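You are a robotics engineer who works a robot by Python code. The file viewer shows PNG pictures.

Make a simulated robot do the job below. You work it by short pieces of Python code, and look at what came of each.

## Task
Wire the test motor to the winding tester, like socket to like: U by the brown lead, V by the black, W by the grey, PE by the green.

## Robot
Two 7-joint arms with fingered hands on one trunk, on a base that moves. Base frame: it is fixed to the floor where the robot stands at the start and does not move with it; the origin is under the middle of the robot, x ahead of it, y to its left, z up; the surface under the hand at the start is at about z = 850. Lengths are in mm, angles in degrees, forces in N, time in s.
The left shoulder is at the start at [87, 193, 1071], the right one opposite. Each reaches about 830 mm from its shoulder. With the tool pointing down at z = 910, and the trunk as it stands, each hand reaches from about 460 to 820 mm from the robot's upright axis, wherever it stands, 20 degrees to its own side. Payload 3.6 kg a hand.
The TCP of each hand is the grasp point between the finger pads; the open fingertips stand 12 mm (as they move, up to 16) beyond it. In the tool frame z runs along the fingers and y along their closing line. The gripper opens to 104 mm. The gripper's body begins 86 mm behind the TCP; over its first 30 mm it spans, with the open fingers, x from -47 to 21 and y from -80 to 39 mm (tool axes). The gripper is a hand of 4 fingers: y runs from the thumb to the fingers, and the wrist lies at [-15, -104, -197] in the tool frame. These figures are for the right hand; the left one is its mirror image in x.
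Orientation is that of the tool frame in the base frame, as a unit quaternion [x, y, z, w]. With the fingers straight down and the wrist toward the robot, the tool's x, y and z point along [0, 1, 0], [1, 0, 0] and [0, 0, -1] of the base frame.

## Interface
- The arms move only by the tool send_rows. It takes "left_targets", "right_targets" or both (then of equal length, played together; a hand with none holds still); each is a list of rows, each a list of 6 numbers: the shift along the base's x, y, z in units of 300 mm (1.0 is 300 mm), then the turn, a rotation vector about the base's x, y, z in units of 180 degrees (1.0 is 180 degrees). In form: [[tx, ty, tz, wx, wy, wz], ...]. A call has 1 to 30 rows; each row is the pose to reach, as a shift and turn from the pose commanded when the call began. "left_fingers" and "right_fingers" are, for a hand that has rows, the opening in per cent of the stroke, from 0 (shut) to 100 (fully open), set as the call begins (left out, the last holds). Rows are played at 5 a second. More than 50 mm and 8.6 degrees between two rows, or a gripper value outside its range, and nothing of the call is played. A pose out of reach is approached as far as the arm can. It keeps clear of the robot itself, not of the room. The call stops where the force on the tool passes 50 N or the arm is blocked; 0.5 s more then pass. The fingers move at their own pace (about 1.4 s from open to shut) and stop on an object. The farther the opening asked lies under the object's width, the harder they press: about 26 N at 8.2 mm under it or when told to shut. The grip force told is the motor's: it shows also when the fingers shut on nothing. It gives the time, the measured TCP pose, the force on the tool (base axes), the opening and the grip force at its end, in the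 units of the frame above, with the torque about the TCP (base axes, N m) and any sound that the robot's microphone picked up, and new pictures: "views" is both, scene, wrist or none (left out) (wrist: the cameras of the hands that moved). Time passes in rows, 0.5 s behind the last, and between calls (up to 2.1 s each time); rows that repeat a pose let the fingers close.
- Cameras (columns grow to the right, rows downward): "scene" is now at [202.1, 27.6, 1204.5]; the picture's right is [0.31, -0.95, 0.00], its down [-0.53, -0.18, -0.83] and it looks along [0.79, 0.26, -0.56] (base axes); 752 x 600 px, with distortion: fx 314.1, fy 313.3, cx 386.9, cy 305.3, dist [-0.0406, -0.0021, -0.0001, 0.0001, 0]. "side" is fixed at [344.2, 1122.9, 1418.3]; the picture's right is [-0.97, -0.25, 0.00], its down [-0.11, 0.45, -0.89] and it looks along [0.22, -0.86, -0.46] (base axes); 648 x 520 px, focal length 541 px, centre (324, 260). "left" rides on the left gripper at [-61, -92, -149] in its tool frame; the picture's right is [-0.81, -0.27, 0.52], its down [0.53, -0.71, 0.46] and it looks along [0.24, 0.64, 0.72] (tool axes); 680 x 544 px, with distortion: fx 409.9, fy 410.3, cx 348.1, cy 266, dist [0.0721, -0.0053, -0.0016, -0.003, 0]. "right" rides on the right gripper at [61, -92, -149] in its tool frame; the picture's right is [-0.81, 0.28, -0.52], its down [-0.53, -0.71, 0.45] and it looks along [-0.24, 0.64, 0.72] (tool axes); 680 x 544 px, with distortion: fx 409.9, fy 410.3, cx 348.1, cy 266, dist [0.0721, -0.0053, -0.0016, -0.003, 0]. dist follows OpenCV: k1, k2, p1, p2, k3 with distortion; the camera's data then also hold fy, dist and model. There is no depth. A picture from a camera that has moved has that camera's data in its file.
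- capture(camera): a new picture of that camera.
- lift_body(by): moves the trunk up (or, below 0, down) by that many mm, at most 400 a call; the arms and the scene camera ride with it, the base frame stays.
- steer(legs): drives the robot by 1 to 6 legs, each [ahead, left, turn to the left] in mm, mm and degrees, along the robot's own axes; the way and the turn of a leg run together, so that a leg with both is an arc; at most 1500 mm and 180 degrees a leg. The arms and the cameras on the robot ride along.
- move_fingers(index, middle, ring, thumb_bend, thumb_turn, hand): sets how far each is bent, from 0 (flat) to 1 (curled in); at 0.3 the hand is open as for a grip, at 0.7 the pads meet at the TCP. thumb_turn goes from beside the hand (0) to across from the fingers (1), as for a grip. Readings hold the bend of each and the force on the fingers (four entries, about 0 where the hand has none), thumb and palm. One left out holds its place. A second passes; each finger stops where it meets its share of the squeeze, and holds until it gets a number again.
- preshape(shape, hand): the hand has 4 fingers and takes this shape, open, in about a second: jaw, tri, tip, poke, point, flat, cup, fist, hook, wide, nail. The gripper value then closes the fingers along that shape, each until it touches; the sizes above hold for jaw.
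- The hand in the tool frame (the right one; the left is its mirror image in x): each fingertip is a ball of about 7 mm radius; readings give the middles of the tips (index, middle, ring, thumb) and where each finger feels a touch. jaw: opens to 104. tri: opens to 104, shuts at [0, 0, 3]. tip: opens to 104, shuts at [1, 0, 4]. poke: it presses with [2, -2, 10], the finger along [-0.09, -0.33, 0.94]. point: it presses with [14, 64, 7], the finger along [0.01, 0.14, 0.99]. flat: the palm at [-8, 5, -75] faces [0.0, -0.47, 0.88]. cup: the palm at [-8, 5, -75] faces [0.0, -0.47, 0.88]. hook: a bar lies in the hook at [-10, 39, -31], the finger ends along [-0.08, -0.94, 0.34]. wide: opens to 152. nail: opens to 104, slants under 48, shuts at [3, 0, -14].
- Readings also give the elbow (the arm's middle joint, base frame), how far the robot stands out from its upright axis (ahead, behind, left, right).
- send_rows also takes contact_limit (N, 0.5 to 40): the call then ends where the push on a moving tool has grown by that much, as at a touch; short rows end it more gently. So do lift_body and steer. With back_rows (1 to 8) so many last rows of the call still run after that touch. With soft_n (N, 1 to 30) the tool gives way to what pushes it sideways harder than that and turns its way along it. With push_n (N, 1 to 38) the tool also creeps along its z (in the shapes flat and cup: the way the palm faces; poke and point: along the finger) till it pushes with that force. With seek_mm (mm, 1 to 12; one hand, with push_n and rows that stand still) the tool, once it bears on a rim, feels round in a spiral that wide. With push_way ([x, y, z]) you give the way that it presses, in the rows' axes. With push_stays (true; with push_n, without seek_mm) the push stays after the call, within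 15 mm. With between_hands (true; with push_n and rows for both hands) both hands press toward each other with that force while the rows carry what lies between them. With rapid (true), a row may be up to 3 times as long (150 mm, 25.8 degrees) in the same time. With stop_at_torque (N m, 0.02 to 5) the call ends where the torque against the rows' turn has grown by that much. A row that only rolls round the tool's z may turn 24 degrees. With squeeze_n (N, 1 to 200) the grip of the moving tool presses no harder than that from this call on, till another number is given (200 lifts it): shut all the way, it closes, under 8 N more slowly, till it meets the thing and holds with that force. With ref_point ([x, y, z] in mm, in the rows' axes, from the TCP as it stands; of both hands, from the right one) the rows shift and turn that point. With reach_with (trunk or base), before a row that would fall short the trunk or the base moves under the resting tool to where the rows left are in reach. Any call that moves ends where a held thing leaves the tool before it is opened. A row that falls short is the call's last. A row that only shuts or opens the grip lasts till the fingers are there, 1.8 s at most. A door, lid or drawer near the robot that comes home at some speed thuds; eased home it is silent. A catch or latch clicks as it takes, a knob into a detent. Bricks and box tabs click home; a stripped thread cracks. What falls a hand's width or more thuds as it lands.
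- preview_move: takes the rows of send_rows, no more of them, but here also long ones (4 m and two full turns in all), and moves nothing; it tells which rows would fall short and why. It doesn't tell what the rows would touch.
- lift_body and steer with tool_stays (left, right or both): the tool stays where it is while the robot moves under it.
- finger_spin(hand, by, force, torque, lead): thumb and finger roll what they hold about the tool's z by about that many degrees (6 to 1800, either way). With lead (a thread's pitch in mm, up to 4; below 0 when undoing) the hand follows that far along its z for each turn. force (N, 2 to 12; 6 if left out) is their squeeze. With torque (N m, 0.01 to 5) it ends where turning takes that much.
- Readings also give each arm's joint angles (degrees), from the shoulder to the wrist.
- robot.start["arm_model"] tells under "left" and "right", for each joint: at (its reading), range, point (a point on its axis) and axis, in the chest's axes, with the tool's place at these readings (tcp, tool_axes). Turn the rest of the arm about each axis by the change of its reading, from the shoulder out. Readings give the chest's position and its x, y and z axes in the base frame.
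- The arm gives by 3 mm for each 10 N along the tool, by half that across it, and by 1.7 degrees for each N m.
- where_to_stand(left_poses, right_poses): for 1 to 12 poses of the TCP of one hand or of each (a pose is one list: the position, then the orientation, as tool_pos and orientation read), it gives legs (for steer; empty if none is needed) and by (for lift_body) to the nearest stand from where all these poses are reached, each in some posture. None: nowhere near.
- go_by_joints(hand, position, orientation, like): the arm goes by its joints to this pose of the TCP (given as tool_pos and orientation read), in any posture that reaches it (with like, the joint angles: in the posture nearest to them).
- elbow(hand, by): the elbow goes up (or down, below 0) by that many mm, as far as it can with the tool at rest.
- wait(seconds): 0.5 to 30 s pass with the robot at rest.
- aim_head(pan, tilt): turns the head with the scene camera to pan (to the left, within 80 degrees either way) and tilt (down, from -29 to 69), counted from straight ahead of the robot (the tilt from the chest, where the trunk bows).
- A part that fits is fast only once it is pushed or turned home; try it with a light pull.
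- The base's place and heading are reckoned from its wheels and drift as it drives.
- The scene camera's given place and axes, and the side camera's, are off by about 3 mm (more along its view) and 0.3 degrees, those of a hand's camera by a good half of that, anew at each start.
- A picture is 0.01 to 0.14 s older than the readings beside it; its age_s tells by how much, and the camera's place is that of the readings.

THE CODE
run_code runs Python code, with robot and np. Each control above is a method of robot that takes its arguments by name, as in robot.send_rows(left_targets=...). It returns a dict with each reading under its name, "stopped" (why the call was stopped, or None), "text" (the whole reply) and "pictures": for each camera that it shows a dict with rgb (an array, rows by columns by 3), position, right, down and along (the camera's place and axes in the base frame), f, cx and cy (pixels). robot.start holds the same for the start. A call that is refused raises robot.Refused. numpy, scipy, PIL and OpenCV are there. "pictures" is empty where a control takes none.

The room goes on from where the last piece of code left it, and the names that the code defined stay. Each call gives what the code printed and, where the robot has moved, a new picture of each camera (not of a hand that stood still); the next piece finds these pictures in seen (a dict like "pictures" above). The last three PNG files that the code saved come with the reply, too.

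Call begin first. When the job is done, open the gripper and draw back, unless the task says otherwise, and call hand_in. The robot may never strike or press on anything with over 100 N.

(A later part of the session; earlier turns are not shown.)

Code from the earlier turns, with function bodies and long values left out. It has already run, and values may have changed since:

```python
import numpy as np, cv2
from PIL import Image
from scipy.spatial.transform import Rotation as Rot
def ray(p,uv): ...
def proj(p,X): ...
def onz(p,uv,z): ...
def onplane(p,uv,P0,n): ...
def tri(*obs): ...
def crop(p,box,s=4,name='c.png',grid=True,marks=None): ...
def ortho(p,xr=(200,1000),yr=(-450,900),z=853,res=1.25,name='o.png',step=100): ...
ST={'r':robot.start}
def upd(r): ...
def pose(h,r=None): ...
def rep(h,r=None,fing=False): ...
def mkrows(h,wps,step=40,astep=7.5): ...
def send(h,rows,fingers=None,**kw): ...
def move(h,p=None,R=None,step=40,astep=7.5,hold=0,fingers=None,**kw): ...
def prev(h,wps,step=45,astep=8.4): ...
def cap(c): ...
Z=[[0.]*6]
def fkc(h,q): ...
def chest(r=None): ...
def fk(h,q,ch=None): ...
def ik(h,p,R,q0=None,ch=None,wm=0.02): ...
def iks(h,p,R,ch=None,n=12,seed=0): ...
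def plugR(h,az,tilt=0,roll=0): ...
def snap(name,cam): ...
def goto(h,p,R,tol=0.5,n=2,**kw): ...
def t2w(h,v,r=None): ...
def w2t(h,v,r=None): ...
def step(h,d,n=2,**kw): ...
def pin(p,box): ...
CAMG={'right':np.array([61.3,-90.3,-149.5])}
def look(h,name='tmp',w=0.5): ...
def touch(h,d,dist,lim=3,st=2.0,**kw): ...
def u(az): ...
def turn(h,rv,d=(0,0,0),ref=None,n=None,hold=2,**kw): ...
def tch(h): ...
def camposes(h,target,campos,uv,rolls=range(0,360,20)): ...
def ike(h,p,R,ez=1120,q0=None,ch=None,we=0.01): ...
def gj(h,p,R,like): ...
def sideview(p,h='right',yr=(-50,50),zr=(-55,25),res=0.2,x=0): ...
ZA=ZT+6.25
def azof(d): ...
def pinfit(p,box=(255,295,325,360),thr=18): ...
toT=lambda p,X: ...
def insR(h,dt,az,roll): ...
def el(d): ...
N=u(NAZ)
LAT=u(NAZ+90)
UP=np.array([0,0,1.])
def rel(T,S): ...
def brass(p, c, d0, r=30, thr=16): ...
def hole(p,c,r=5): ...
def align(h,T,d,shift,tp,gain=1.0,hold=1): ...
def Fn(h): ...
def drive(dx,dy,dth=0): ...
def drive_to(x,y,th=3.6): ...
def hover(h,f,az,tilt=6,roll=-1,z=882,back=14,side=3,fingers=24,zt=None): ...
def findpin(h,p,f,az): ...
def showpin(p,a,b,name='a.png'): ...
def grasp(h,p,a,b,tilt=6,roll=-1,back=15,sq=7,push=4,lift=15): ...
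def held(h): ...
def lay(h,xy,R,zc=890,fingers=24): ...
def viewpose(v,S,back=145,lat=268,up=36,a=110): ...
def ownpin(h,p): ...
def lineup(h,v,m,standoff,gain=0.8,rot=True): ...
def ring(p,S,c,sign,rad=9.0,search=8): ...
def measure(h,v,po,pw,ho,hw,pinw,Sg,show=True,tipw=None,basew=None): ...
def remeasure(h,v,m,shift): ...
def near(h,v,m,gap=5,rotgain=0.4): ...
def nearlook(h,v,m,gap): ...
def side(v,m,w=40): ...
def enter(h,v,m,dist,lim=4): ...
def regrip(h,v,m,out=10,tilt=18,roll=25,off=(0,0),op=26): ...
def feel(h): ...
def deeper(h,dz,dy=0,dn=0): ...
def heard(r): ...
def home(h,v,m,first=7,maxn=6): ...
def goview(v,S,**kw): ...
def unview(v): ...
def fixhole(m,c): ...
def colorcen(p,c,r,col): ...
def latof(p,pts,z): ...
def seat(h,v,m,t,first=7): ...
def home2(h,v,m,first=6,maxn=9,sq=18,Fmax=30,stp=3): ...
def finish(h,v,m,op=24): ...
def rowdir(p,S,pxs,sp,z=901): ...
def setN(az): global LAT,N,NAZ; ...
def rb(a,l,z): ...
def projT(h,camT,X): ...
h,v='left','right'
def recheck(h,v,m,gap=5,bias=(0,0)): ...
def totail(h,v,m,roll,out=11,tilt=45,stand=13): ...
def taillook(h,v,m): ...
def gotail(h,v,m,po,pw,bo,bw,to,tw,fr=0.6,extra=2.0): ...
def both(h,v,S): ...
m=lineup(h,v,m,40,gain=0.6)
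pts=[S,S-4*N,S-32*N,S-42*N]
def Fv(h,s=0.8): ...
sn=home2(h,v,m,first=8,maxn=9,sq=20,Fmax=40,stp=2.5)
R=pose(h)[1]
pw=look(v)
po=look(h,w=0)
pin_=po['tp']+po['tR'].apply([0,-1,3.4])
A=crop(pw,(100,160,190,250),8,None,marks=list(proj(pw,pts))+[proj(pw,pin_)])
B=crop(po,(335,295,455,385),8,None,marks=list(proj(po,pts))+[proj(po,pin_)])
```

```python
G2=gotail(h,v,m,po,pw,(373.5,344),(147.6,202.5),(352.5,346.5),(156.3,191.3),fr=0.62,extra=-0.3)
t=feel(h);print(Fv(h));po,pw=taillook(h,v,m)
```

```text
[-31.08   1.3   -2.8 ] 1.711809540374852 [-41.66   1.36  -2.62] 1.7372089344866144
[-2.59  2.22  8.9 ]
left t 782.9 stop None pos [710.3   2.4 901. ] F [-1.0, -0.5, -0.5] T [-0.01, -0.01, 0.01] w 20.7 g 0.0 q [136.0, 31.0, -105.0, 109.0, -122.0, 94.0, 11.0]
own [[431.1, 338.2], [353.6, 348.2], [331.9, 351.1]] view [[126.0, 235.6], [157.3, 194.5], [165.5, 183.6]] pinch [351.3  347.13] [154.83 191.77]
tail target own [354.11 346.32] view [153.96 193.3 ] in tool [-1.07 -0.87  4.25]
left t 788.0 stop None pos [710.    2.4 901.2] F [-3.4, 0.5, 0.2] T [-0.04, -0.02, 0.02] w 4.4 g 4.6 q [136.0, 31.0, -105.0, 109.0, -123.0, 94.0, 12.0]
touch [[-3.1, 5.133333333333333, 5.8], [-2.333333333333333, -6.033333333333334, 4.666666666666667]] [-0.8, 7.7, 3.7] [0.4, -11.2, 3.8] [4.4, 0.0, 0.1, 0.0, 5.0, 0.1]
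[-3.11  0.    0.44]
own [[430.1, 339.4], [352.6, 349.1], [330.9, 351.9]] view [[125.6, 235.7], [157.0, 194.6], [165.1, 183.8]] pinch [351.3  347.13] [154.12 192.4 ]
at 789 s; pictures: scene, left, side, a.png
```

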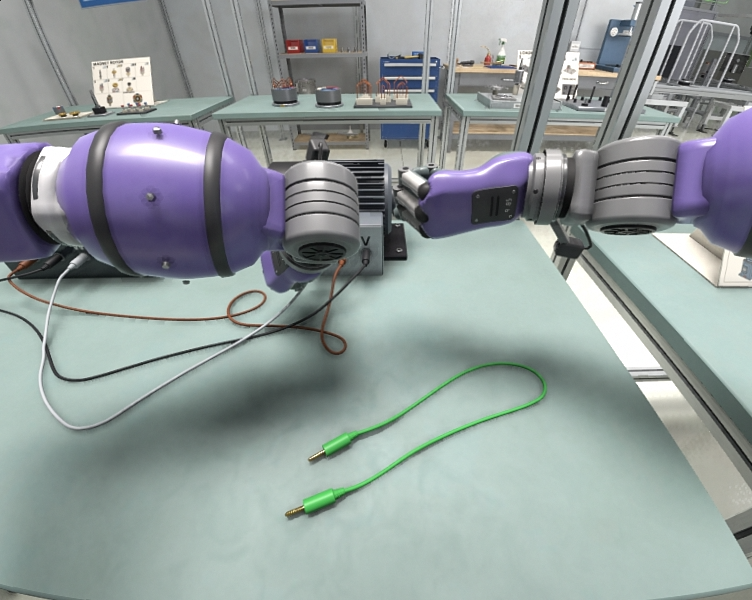

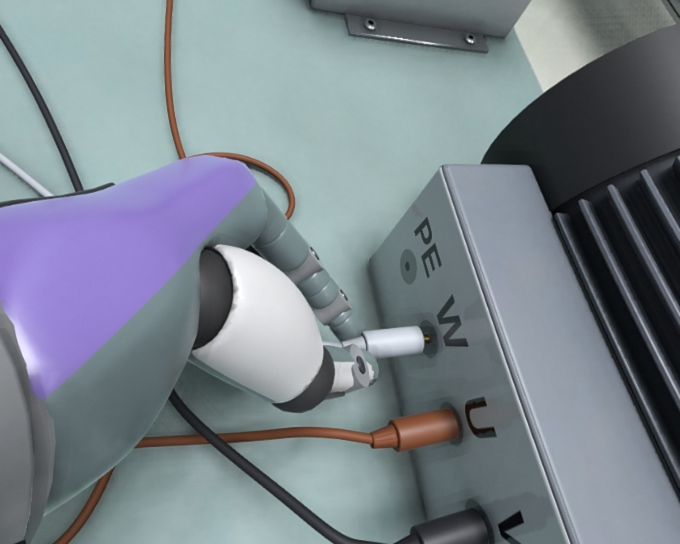

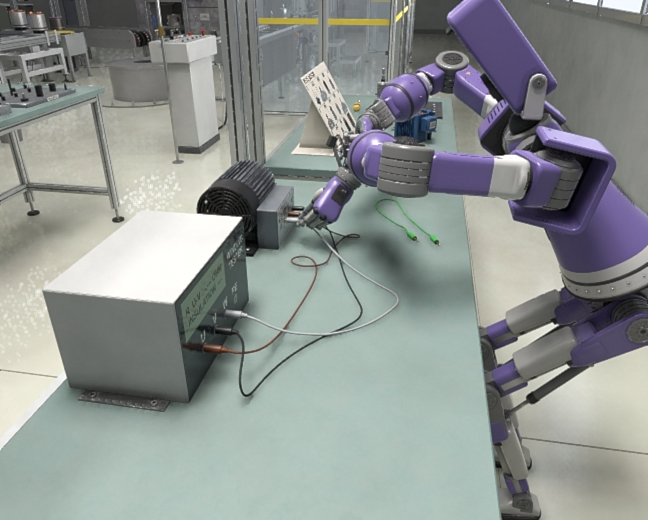

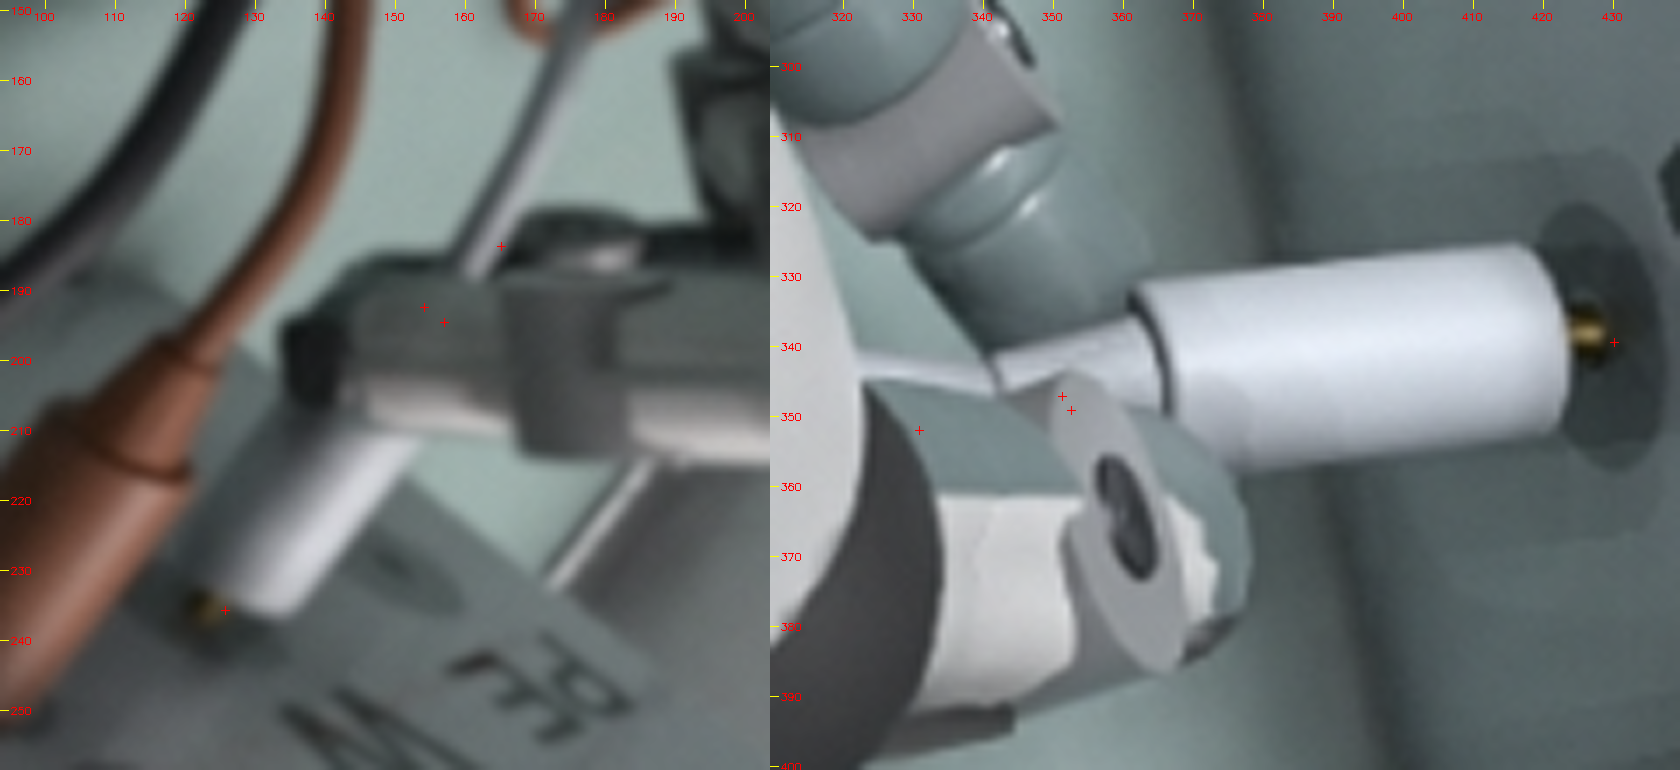

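```python
def home3(h,v,m,steps,sq=18,Fmax=40,dirv=None):
    dirv=N if dirv is None else dirv
    r=send(h,Z*8,squeeze_n=sq);print(tch(h),Fv(h,0.5));p0=pose(h)[0];snapd=False
    for s in steps:
        r=touch(h,dirv,s,lim=18,st=1.2);hd=heard(r);st=r['stopped'];r2=upd(robot.wait(seconds=0.6));hd+=heard(r2)
        F=rel(np.zeros(3),np.array(r2[h+'_mean force']));tc=tch(h)
        print(st and st[:40],rel(p0,pose(h)[0]),'F',F,'g',r2[h+'_gripper_force'],tc and [tc[0],tc[3]],hd)
        if hd:snapd=True
        if hd or F[0]<-Fmax or r2[h+'_gripper_force']<8 or np.hypot(F[1],F[2])>6:break
    im=side(v,m);po=look(h,w=0);c=proj(po,m['S']-15*N);Image.fromarray(np.hstack([im,crop(po,(c[0]-56,c[1]-56,c[0]+56,c[1]+56),5,None)[:550]])).save('b.png')
    return snapd
sn=home3(h,v,m,[5,3,3,2.5,2.5,2,2,2],sq=17,Fmax=40,dirv=N-0.1*LAT+0.03*UP);print(sn)
```

```text
[[-1.6, 4.2, 4.9], None, None, [-1.4, -4.4, 2.4]] [-3.11  0.11  0.1 ]
None [1.16 0.48 0.7 ] F [-12.14   0.6    0.06] g 16.9 [[-3.0, 4.0, 6.1], [0.1, -5.6, 3.2]] []
None [ 6.21  0.75 -0.3 ] F [-9.66  1.09 -0.1 ] g 16.7 [[-3.0, 4.5, 6.2], [0.4, -4.1, 3.1]] ['heard: snap']
True
at 795 s; pictures: scene, left, side, b.png
```

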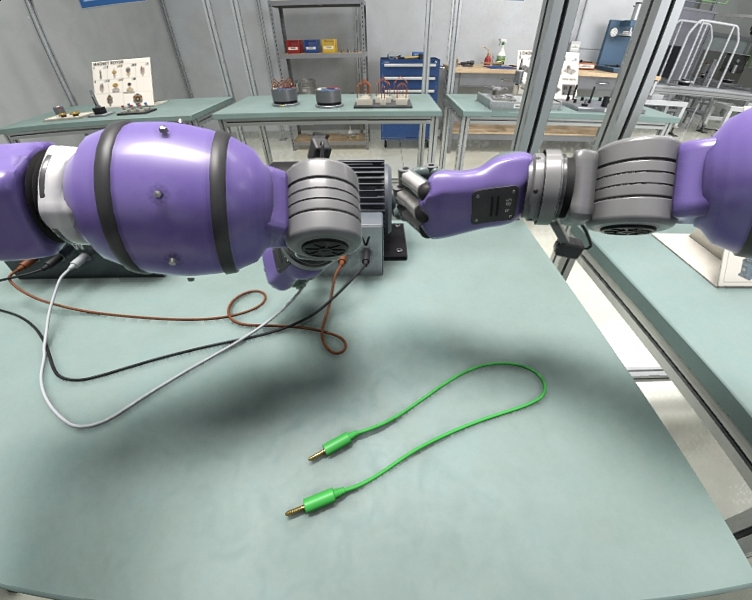

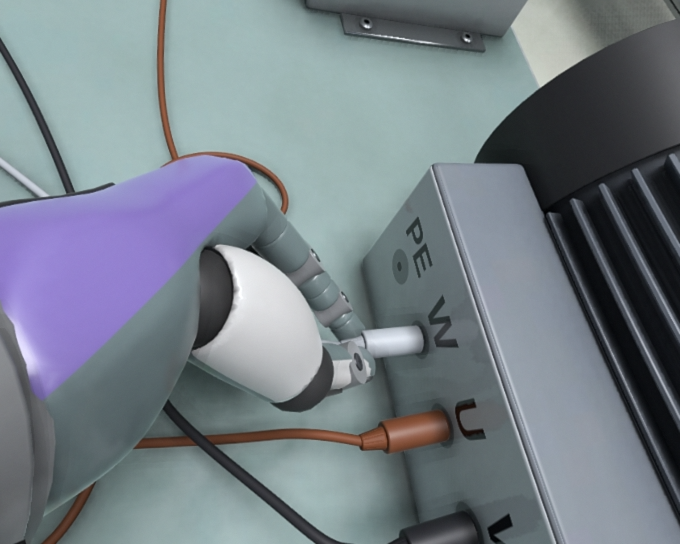

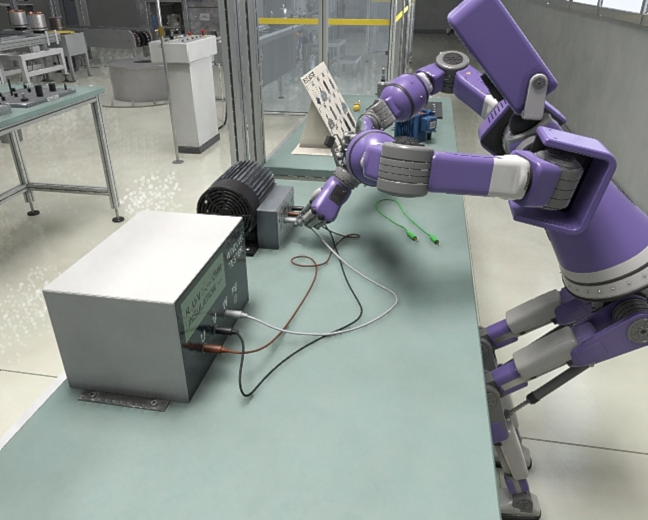

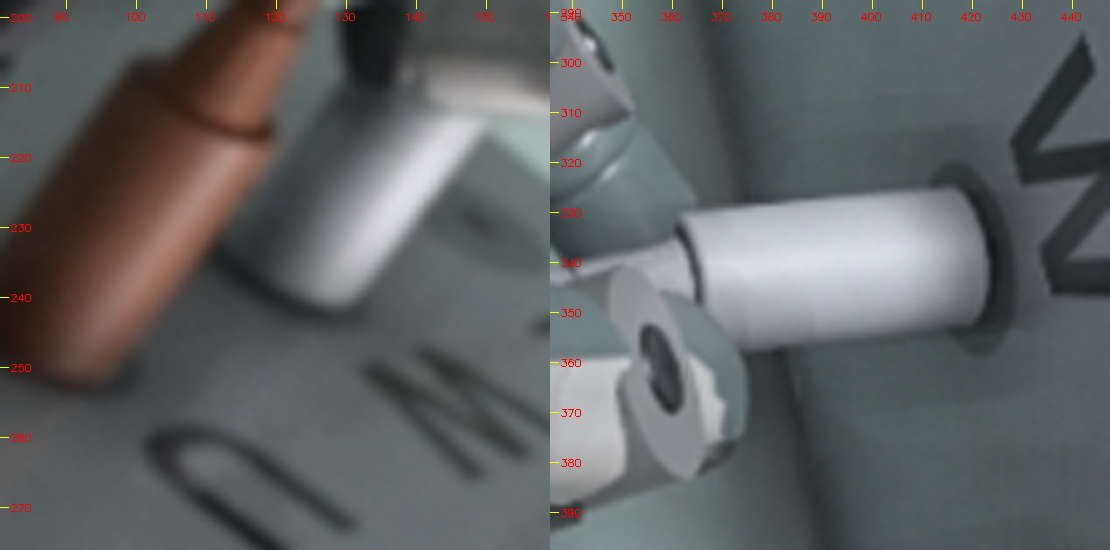

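```python
finish(h,v,m,op=21)
```

```text
pull 3.0 []
left t 803.3 stop None pos [693.4   7.2 964.7] F [0.4, 0.2, 0.2] T [-0.02, 0.0, 0.0] w 23.7 g 0.0 q [142.0, 34.0, -100.0, 112.0, -116.0, 100.0, 8.0]
at 804 s; pictures: scene, left, side, a.png
```

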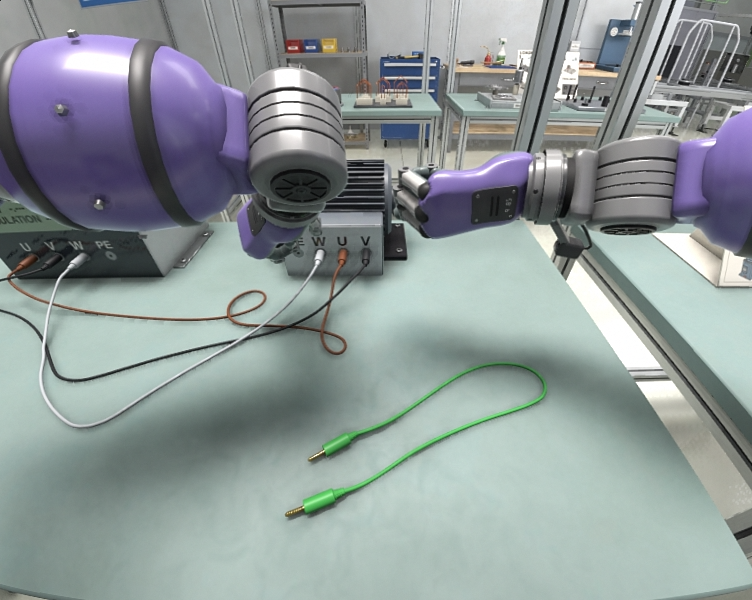

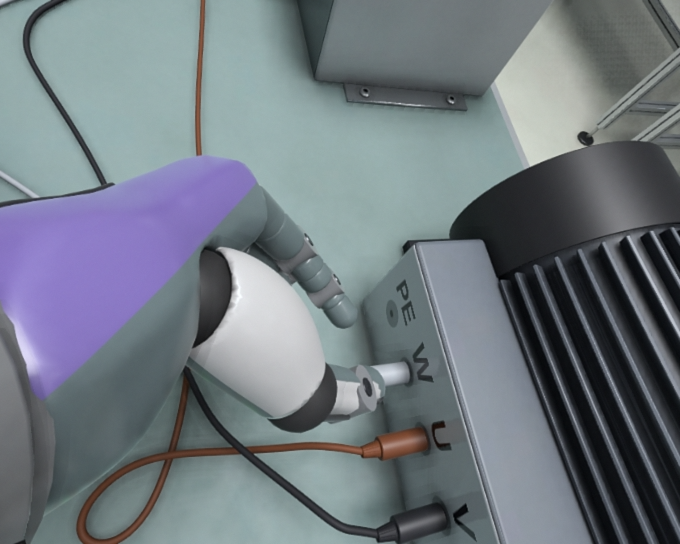

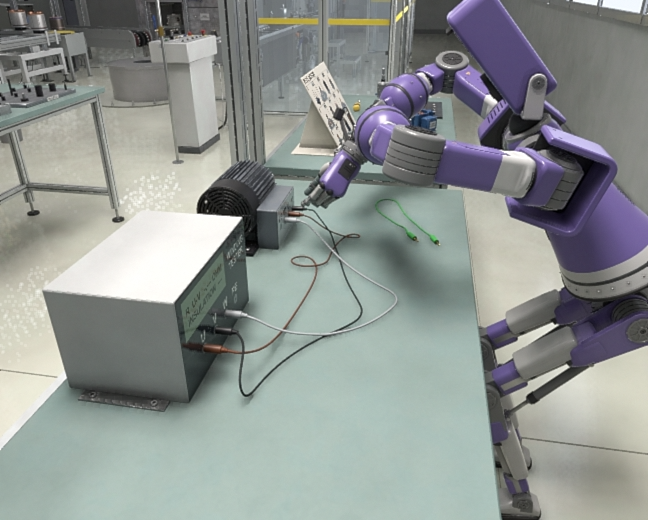

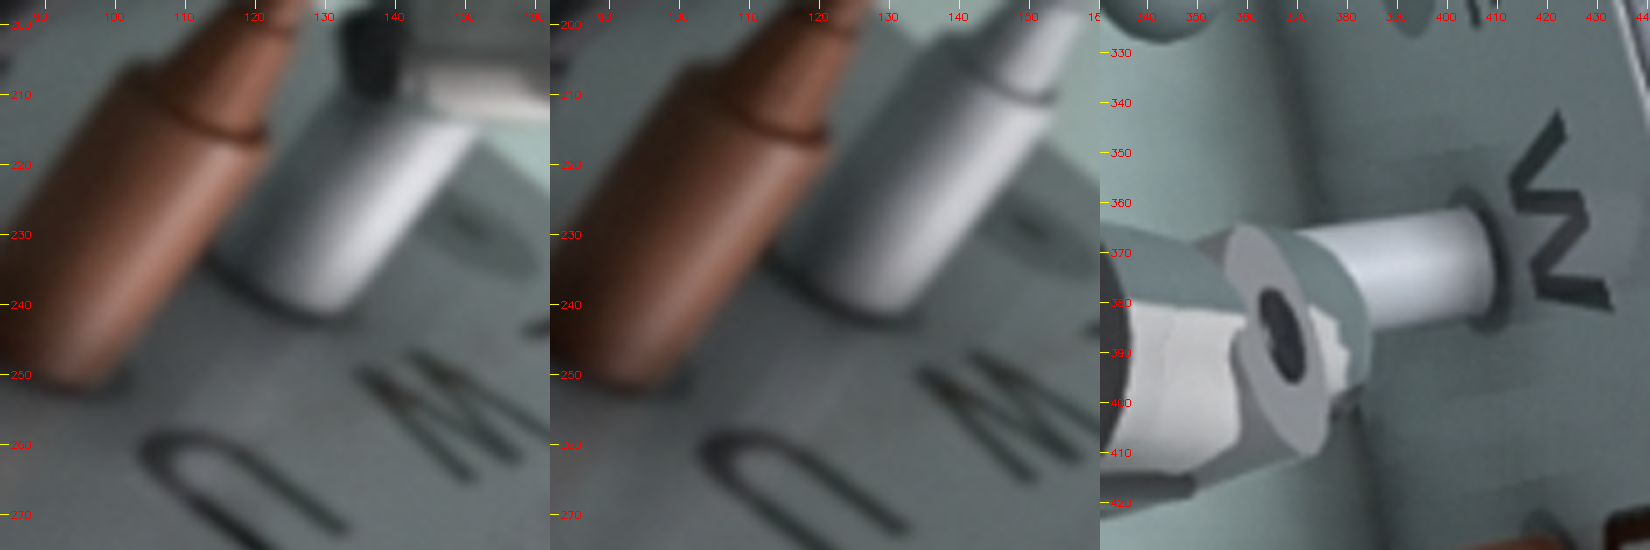

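```python
unview('right')
r=move('right',pose('right')[0]-30*N-90*LAT,None);rep('right');print(r['right_elbow'])
r=turn(h,[0,0,0],-80*N+10*LAT+35*UP,hold=0);rep(h)
r=drive_to(-70,-130,5.6)
sc=snap('sc','scene');ortho(sc,xr=(250,850),yr=(-450,750),res=1.0)
q=np.array(ST['r']['left_joint angles'])
for az in (0,20,40,60,80,100,120):
    q,e,mg=ike('left',np.array([450,-85,862.]),plugR('left',az,7,0),q0=q);print(az,np.round(q),round(e,1),round(mg),fk('left',q)[2][3])
```

```text
right t 806.1 stop None pos [ 610.3 -286.1 1173.7] F [0.8, -0.8, -0.1] T [-0.03, -0.02, 0.02] w 0.0 g 0.0 q [34.0, 117.0, 12.0, 116.0, 21.0, 45.0, -4.0]
[276.8, -627.5, 1210.2]
right t 807.1 stop None pos [ 590.9 -380.4 1174.4] F [0.6, 0.0, 1.2] T [-0.02, -0.04, -0.02] w 0.0 g 0.1 q [56.0, 113.0, -12.0, 108.0, 14.0, 62.0, 0.0]
[232.8, -645.0, 1180.3]
left t 808.1 stop None pos [613.3  10.2 999.9] F [0.1, 0.0, -1.3] T [0.02, 0.0, -0.01] w 23.7 g 0.0 q [149.0, 39.0, -95.0, 128.0, -106.0, 108.0, 16.0]
drive None [-63.6, -130.4, 5.9]
0 [ 146.   -4. -117.   83.  -81.  100.  -15.] 0.0 15 [ 296.39   54.86 1161.03]
20 [ 144.   -8. -120.   71.  -69.  104.   -5.] 0.0 11 [ 297.26   31.11 1151.04]
40 [ 142.  -11. -123.   58.  -59.  108.    5.] 0.0 7 [ 299.22   15.76 1134.64]
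60 [ 138.  -13. -124.   46.  -51.  112.   17.] 0.1 3 [ 301.85    8.93 1115.75]
80 [ 135.  -12. -123.   38.  -43.  114.   31.] 0.1 1 [ 305.     13.05 1100.4 ]
100 [ 134.   -8. -119.   37.  -38.  110.   49.] 0.1 5 [ 309.06   35.11 1094.81]
120 [ 133.    0. -114.   45.  -36.  101.   68.] 0.0 14 [ 311.1    76.56 1095.58]
at 810 s; pictures: scene, right, left, side, o.png
```

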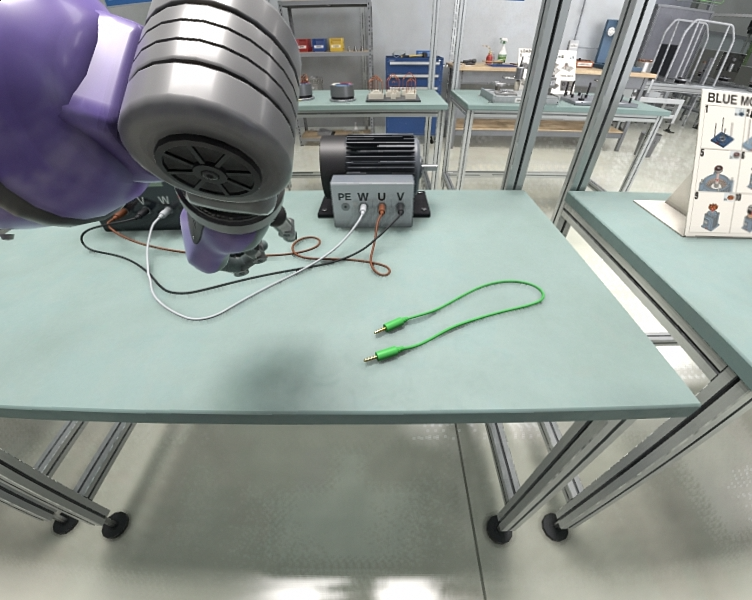

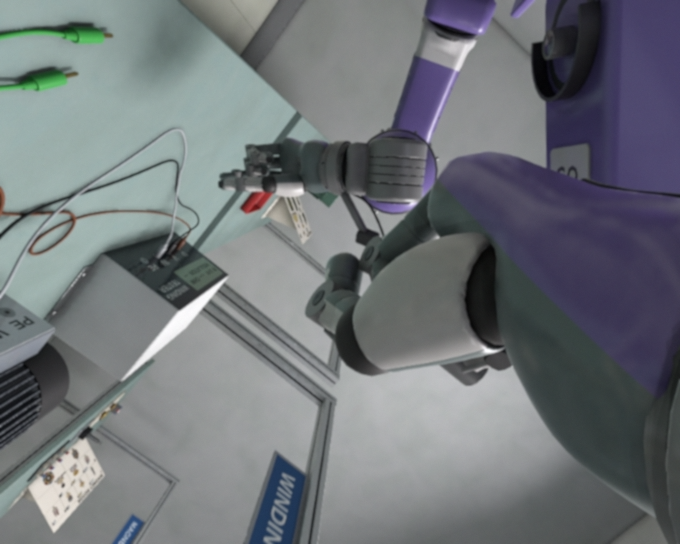

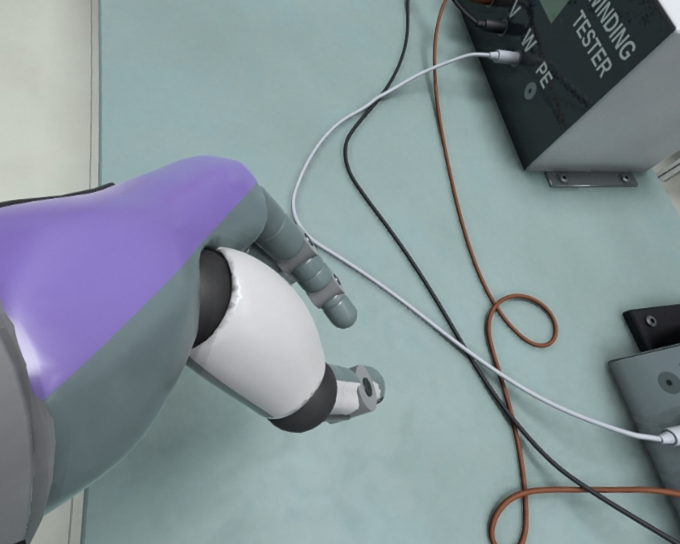

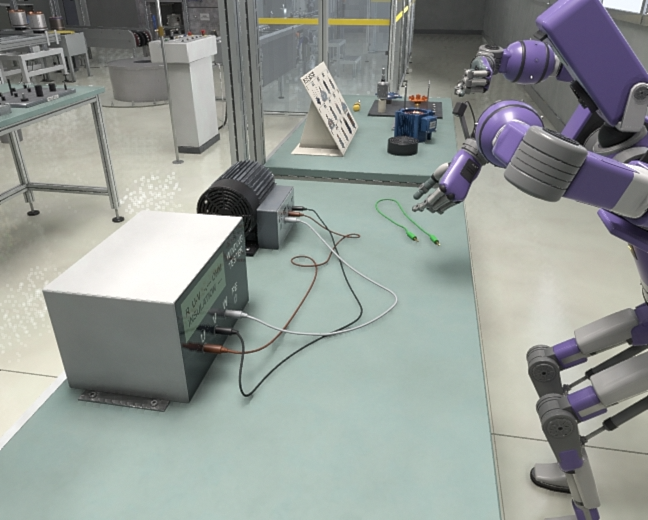

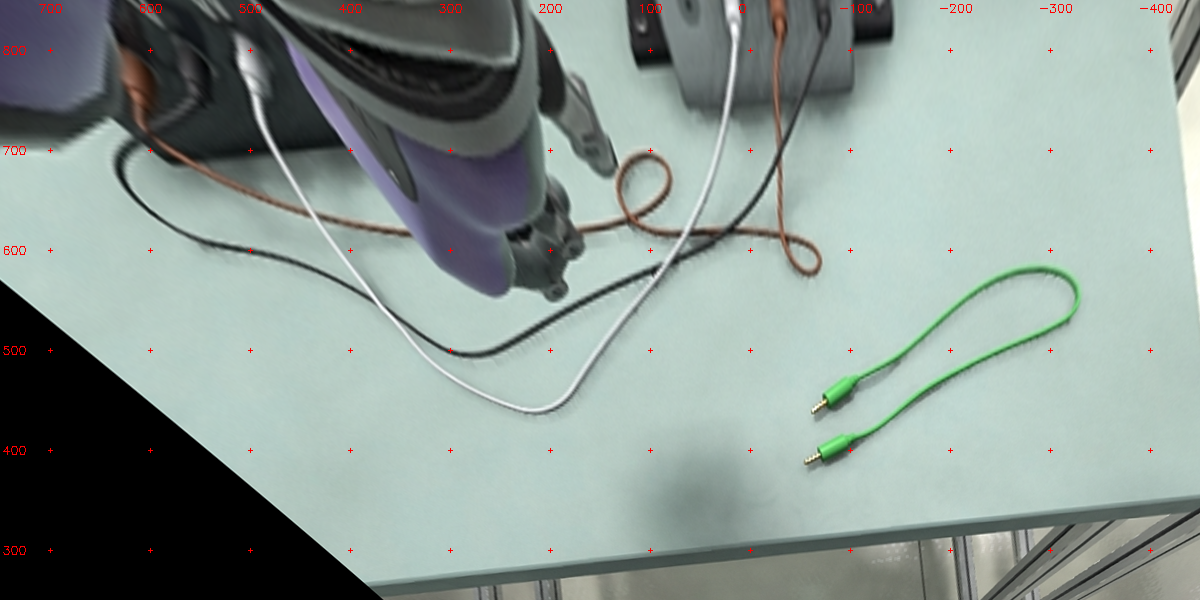

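```python
for dx,dy in ((0,0),(0,80),(40,80),(-30,80),(0,150)):
    q=np.array(ST['r']['left_joint angles']);out=[]
    for az,roll,z in ((5,22,950),(40,22,940),(70,20,930),(100,12,915),(128,0,900),(128,0,862)):
        q,e,mg=ike('left',np.array([456+dx,-90+dy,z*1.]),plugR('left',az,7,roll),q0=q);out.append((az,round(e,1),round(mg),int(q[5]),int(q[3])))
    print(dx,dy,[tuple(float(x) for x in o) for o in out],np.round(q))
r=prev('left',[([450,0,970],plugR('left',30,7,22)),([455,-70,950],plugR('left',75,7,20)),([456,-90,925],plugR('left',105,7,10)),([456,-90,900],plugR('left',128,7,0)),([456,-90,862],None)]);print(r['text'])
```

```text
0 0 [(5.0, 0.0, 18.0, 96.0, 87.0), (40.0, 0.0, 17.0, 98.0, 80.0), (70.0, 0.0, 16.0, 99.0, 70.0), (100.0, 0.0, 13.0, 102.0, 54.0), (128.0, 0.0, 14.0, 101.0, 44.0), (128.0, 0.0, 17.0, 98.0, 44.0)] [ 132.    2. -111.   45.  -36.   98.   75.]
0 80 [(5.0, 0.0, 18.0, 97.0, 95.0), (40.0, 0.0, 16.0, 98.0, 88.0), (70.0, 0.0, 16.0, 99.0, 79.0), (100.0, 0.0, 13.0, 101.0, 64.0), (128.0, 0.0, 13.0, 102.0, 51.0), (128.0, 0.0, 16.0, 99.0, 52.0)] [ 134.   12. -113.   52.  -37.   99.   70.]
40 80 [(5.0, 0.0, 18.0, 96.0, 84.0), (40.0, 0.0, 16.0, 98.0, 76.0), (70.0, 0.0, 14.0, 100.0, 65.0), (100.0, 0.0, 8.0, 106.0, 44.0), (128.0, 2.6, 0.0, 114.0, 16.0), (128.0, 1.4, 0.0, 114.0, 13.0)] [ 127.   -4. -113.   14.  -41.  115.   56.]
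-30 80 [(5.0, 0.0, 17.0, 97.0, 103.0), (40.0, 0.0, 16.0, 98.0, 97.0), (70.0, 0.0, 16.0, 98.0, 88.0), (100.0, 0.0, 16.0, 99.0, 75.0), (128.0, 0.0, 17.0, 97.0, 65.0), (128.0, 0.0, 21.0, 94.0, 66.0)] [ 135.   19. -110.   66.  -40.   94.   76.]
0 150 [(5.0, 0.0, 17.0, 98.0, 98.0), (40.0, 0.0, 15.0, 99.0, 92.0), (70.0, 0.0, 15.0, 100.0, 84.0), (100.0, 0.0, 12.0, 102.0, 68.0), (128.0, 0.0, 10.0, 105.0, 52.0), (128.0, 0.0, 13.0, 101.0, 53.0)] [ 135.   20. -116.   53.  -39.  102.   64.]
every row is in reach
left fingertips at the last pose, as now bent (base frame): [[441.0, -99.0, 859.0], [468.0, -98.0, 909.0], [481.0, -109.0, 915.0], [471.0, -77.0, 860.0]]
at 810 s; pictures: scene, side
```

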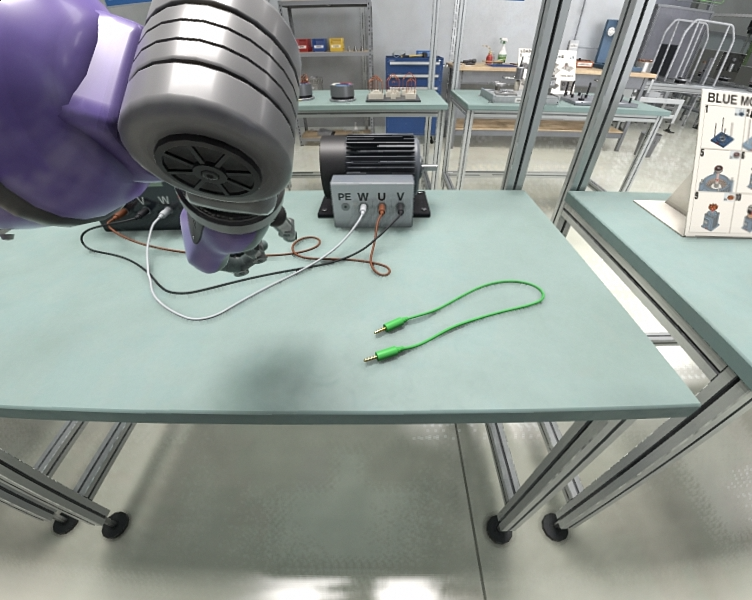

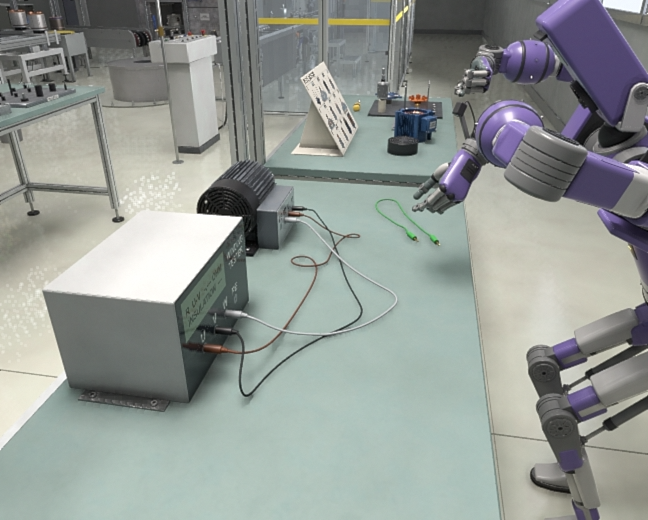

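```python
r=drive_to(-35,-205,5.9)
r=move(h,[455,-30,970],plugR(h,30,7,22),fingers=24)
r=move(h,[456,-70,950],plugR(h,75,7,20))
r=move(h,[456,-90,935],plugR(h,105,7,10))
r=move(h,[456,-90,925],plugR(h,126,7,0),hold=1);rep(h);print(r['left_elbow'])
pl=look(h)
```

```text
drive None [-39.1, -201.8, 5.6]
left t 817.9 stop None pos [455.  -89.5 924.5] F [-0.1, 0.2, 0.1] T [0.0, 0.0, -0.03] w 25.0 g 0.2 q [137.0, 18.0, -103.0, 64.0, -41.0, 103.0, 80.0]
[317.3, 97.3, 1124.5]
at 818 s; pictures: scene, right, left, side
```

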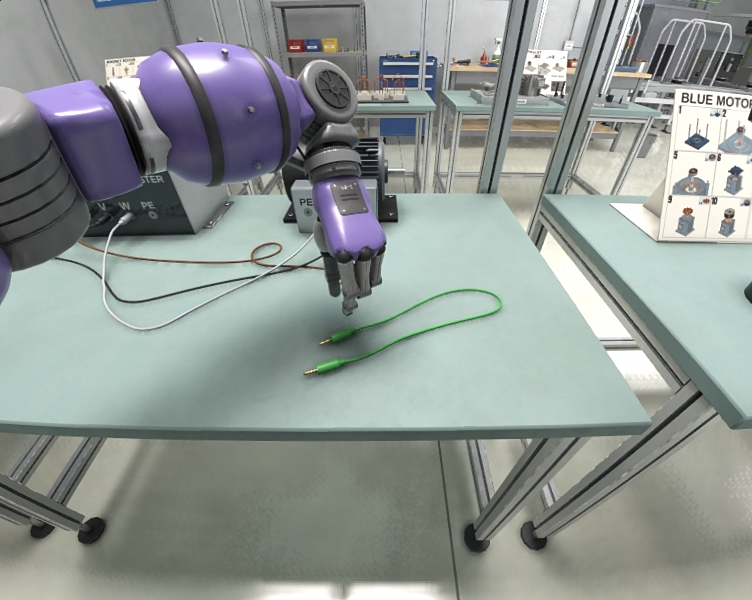

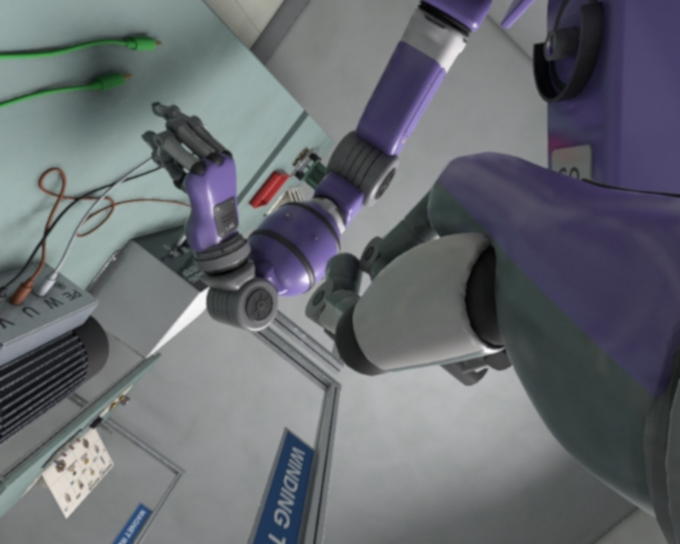

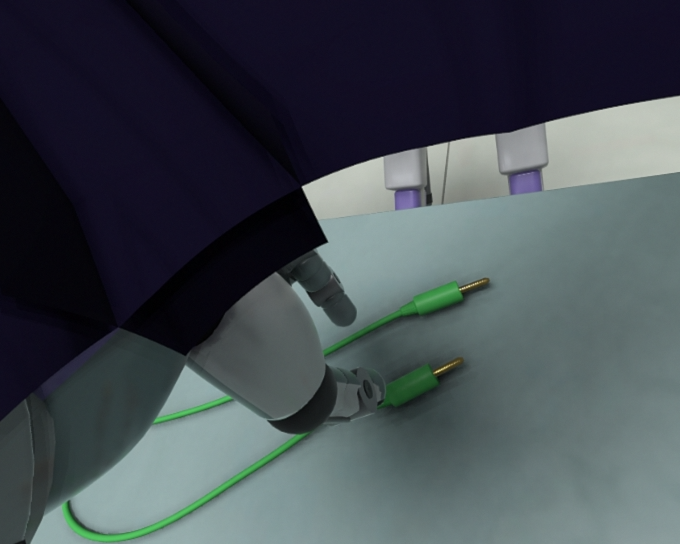

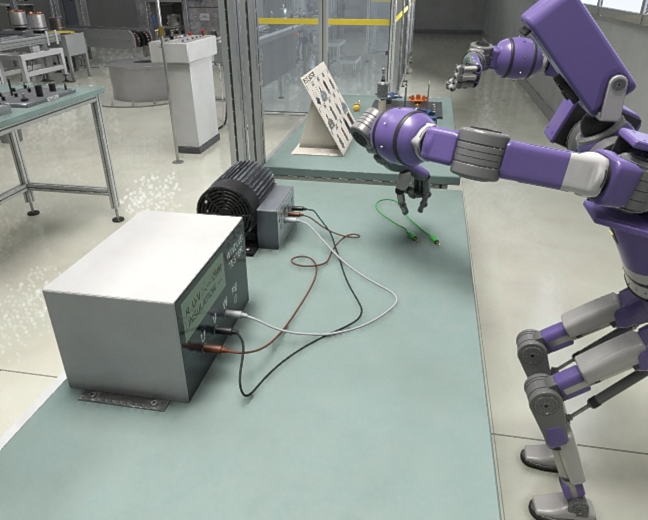

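```python
def camclear(h,q):
    p_,R_,pts=fk(h,q);cam=p_+R_@CAMG[h];a_,b_=pts[3],pts[5];d=b_-a_;s=(cam-a_)@d/(d@d)
    return np.linalg.norm(cam-a_-s*d),s*np.linalg.norm(d),np.linalg.norm(d)
q=np.array(ST['r']['left_joint angles']);print(fk(h,q)[2],pl['position'],camclear(h,q),Fv(h),ST['r']['left_ft_torque'])
for qq in ([142,15,-109,76,-92,100,-33],[144,20,-115,108,-117,98,16],[156,26,-107,124,-103,108,18],[134,57,-99,123,-105,53,-136]):print(camclear(h,np.array(qq,float)))
for az in (128,117,100,80,60,40):
    q,e,mg=ike('left',np.array([456,-90,865.]),plugR('left',az,7,0),q0=q);print(az,np.round(q),camclear(h,q))
```

```text
[[  32.42  -69.68 1063.93]
 [  25.69   -2.01 1063.93]
 [ 109.21   35.42 1083.44]
 [ 316.85   96.87 1124.47]
 [ 406.95   61.86 1127.71]
 [ 560.76  -59.05 1118.93]
 [ 531.11  -74.26 1075.26]] [ 504.57    0.5  1076.96] (np.float64(44.20467252581617), np.float64(209.32781828602458), np.float64(289.5388958886427)) [-0.24 -0.05  0.01] [-0.01, -0.01, 0.0]
(np.float64(73.82992714286642), np.float64(343.9022697262357), np.float64(289.5471094828439))
(np.float64(91.65075019681566), np.float64(289.5195775629068), np.float64(289.5450193009499))
(np.float64(91.01244000550535), np.float64(278.7656882937934), np.float64(289.54712356478365))
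(np.float64(74.80419250141045), np.float64(342.44721338600755), np.float64(289.5480031595039))
128 [ 135.   18. -110.   64.  -40.   95.   76.] (np.float64(53.89625442570529), np.float64(215.48752480348202), np.float64(289.54418696712696))
117 [ 136.   13. -114.   61.  -39.   99.   66.] (np.float64(60.85450260100552), np.float64(221.0759146849528), np.float64(289.5440019746336))
100 [ 138.    8. -119.   59.  -40.  104.   51.] (np.float64(72.8353075347008), np.float64(233.96386148127468), np.float64(289.54420677338493))
80 [ 141.    3. -123.   61.  -45.  106.   35.] (np.float64(83.90939407549698), np.float64(252.7147311026211), np.float64(289.54513937921405))
60 [ 144.    2. -124.   68.  -52.  106.   20.] (np.float64(89.99043578034289), np.float64(272.1880799171812), np.float64(289.5464975577977))
40 [ 146.    2. -124.   77.  -61.  103.    9.] (np.float64(91.65118597891036), np.float64(290.6930728363995), np.float64(289.5477179035935))
at 819 s; pictures: scene, side
```

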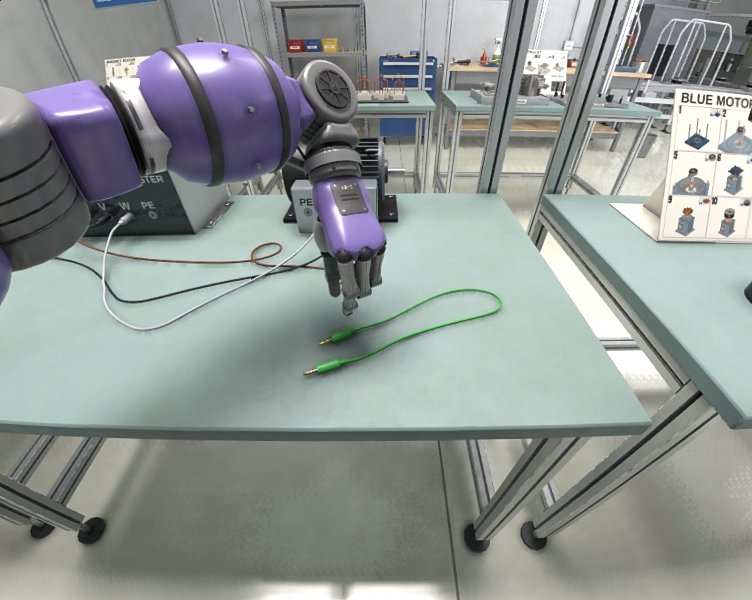

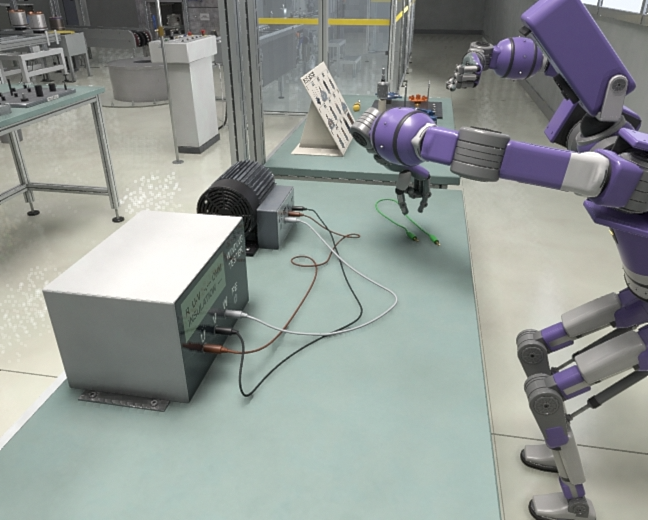

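```python
r=move(h,[456,-90,935],plugR(h,95,7,10));print(r['stopped'],r['left_ft_force'])
r=move(h,[456,-70,960],plugR(h,60,7,20))
r=move(h,rb(490,150,1060),plugR(h,10,7,22),hold=1);rep(h);print(camclear(h,np.array(r['left_joint angles'])))
r=upd(robot.preshape(shape='fist',hand='left'))
qv=np.array([49,100,2.5,101,0,65,11.]);p_,R_,_=fk('left',qv);print(p_)
r=gj('left',p_,Rot.from_matrix(R_),qv);rep('left');print(r['left_elbow'])
r=drive_to(-70,10,5.8)
q=np.array([135,50,-75,114,-91,75,-141.]);pp=np.array([452,-110,1010.]);Rp=plugR('right',126,7,0)
q,e,mg=ike('right',pp,Rp,q0=q);print(q,e,mg,camclear('right',q))
q2,e,mg=ike('right',np.array([456,-90,862.]),Rp,q0=q);print(q2,e,mg,fk('right',q2)[2][3])
```

```text
None [-0.1, 0.6, -0.4]
left t 824.0 stop None pos [ 434.7   -4.8 1057.8] F [-0.7, 0.8, -0.8] T [-0.01, 0.03, -0.01] w 25.0 g 0.1 q [158.0, 38.0, -94.0, 100.0, -73.0, 114.0, -22.0]
(np.float64(87.12037932759708), np.float64(318.09429122281693), np.float64(289.543125981112))
[ 405.5   114.19 1169.32]
left t 829.5 stop None pos [ 406.4  113.8 1169.3] F [-0.1, 0.0, -0.2] T [-0.02, 0.01, 0.0] w 0.3 g 0.1 q [46.0, 116.0, -8.0, 101.0, 20.0, 68.0, -6.0]
[4.3, 278.7, 1194.4]
drive None [-75.0, 14.9, 6.2]
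[ 132.58   62.7   -72.09  111.12  -84.77   74.83 -156.58] 0.016481095916621554 15.422622003610712 (np.float64(89.30674817831196), np.float64(307.30147239523274), np.float64(289.53262999953444))
[ 134.2    63.66 -102.12  117.24  -99.24   48.63 -149.85] 0.014902515755984306 22.151084134592082 [ 221.96 -414.11 1081.07]
at 832 s; pictures: scene, right, left, side
```

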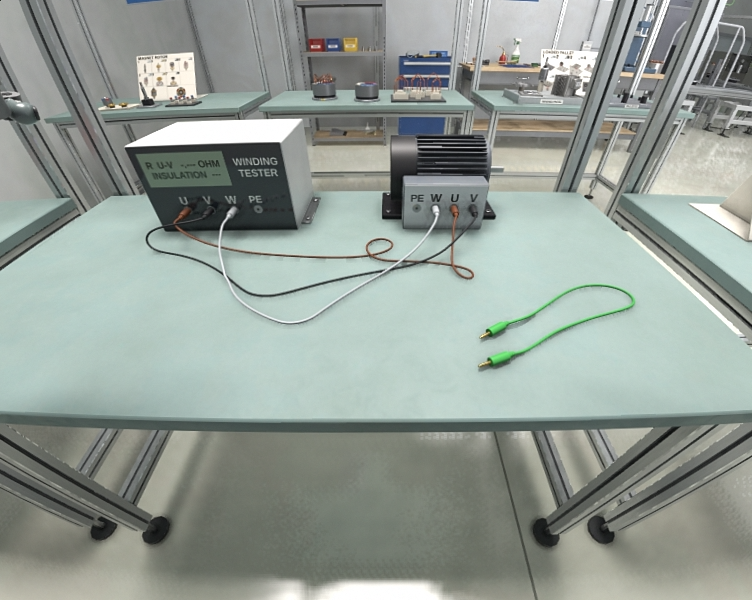

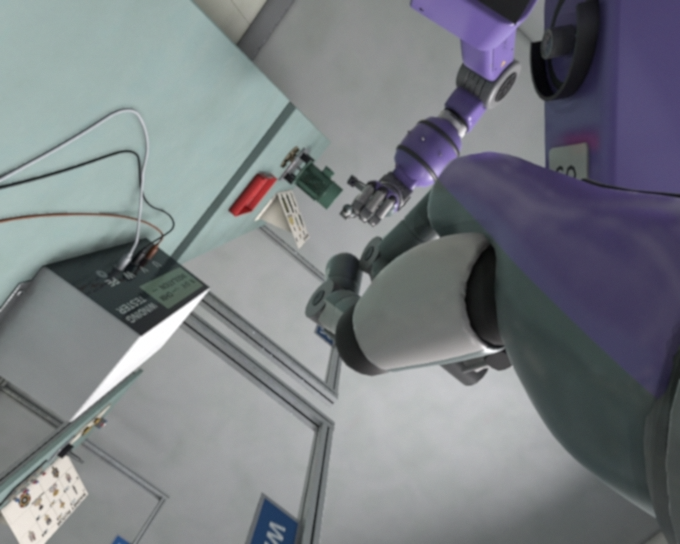

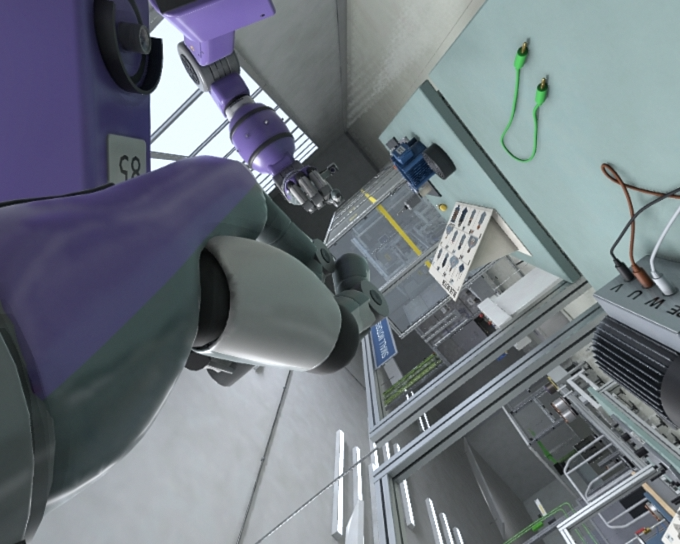

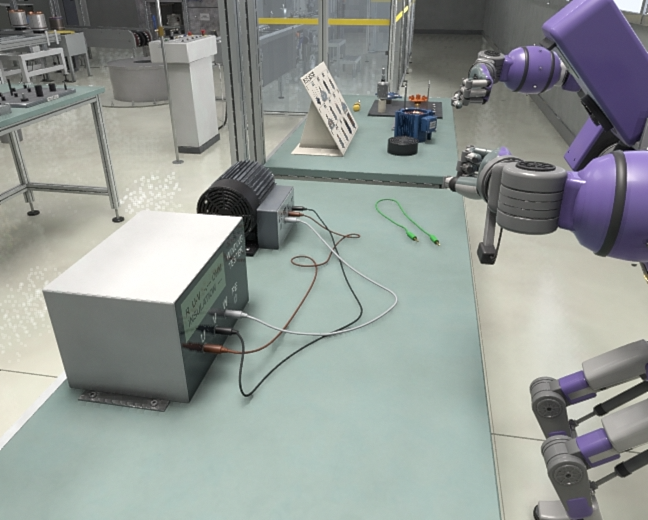

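```python
h,v='right','left'
Rp=plugR('right',115,7,0);q,e,mg=ike('right',pp,Rp,q0=q);print(q,e,mg)
r=gj('right',pp,Rp,q);rep('right');print(r['right_elbow'])
r=upd(robot.preshape(shape='tip',hand='right'));r=send('right',Z*8,fingers=24)
pl=look(h)
sc=snap('sc','scene')
for c in [(447,-78),(392,-72)]:
    az=124;a,b=findpin(h,pl,[c[0],c[1],ZA],az);t=onz(pl,a,ZA);f=onz(pl,b,ZA);print(a,b,t,f,azof(t-f),np.linalg.norm(t-f))
```

```text
[ 135.02   62.86  -74.32  115.13  -91.37   76.41 -141.92] 0.006263318524125108 28.86842785119073
right t 835.5 stop None pos [ 452.8 -109.8 1009.5] F [0.1, -0.1, 0.1] T [0.01, 0.03, 0.01] w 0.0 g 0.2 q [132.0, 62.0, -71.0, 115.0, -92.0, 78.0, -142.0]
[223.6, -411.1, 1092.1]
[183.54 384.95] [207.88 389.81] [429.98 -54.09 856.75] [440.03 -67.16 856.75] 127.57755103969815 16.481835472935177
[100.91 430.47] [127.85 438.99] [379.71 -46.96 856.75] [387.4  -61.04 856.75] 118.65216923077183 16.045691489998642
at 840 s; pictures: scene, right, side
```

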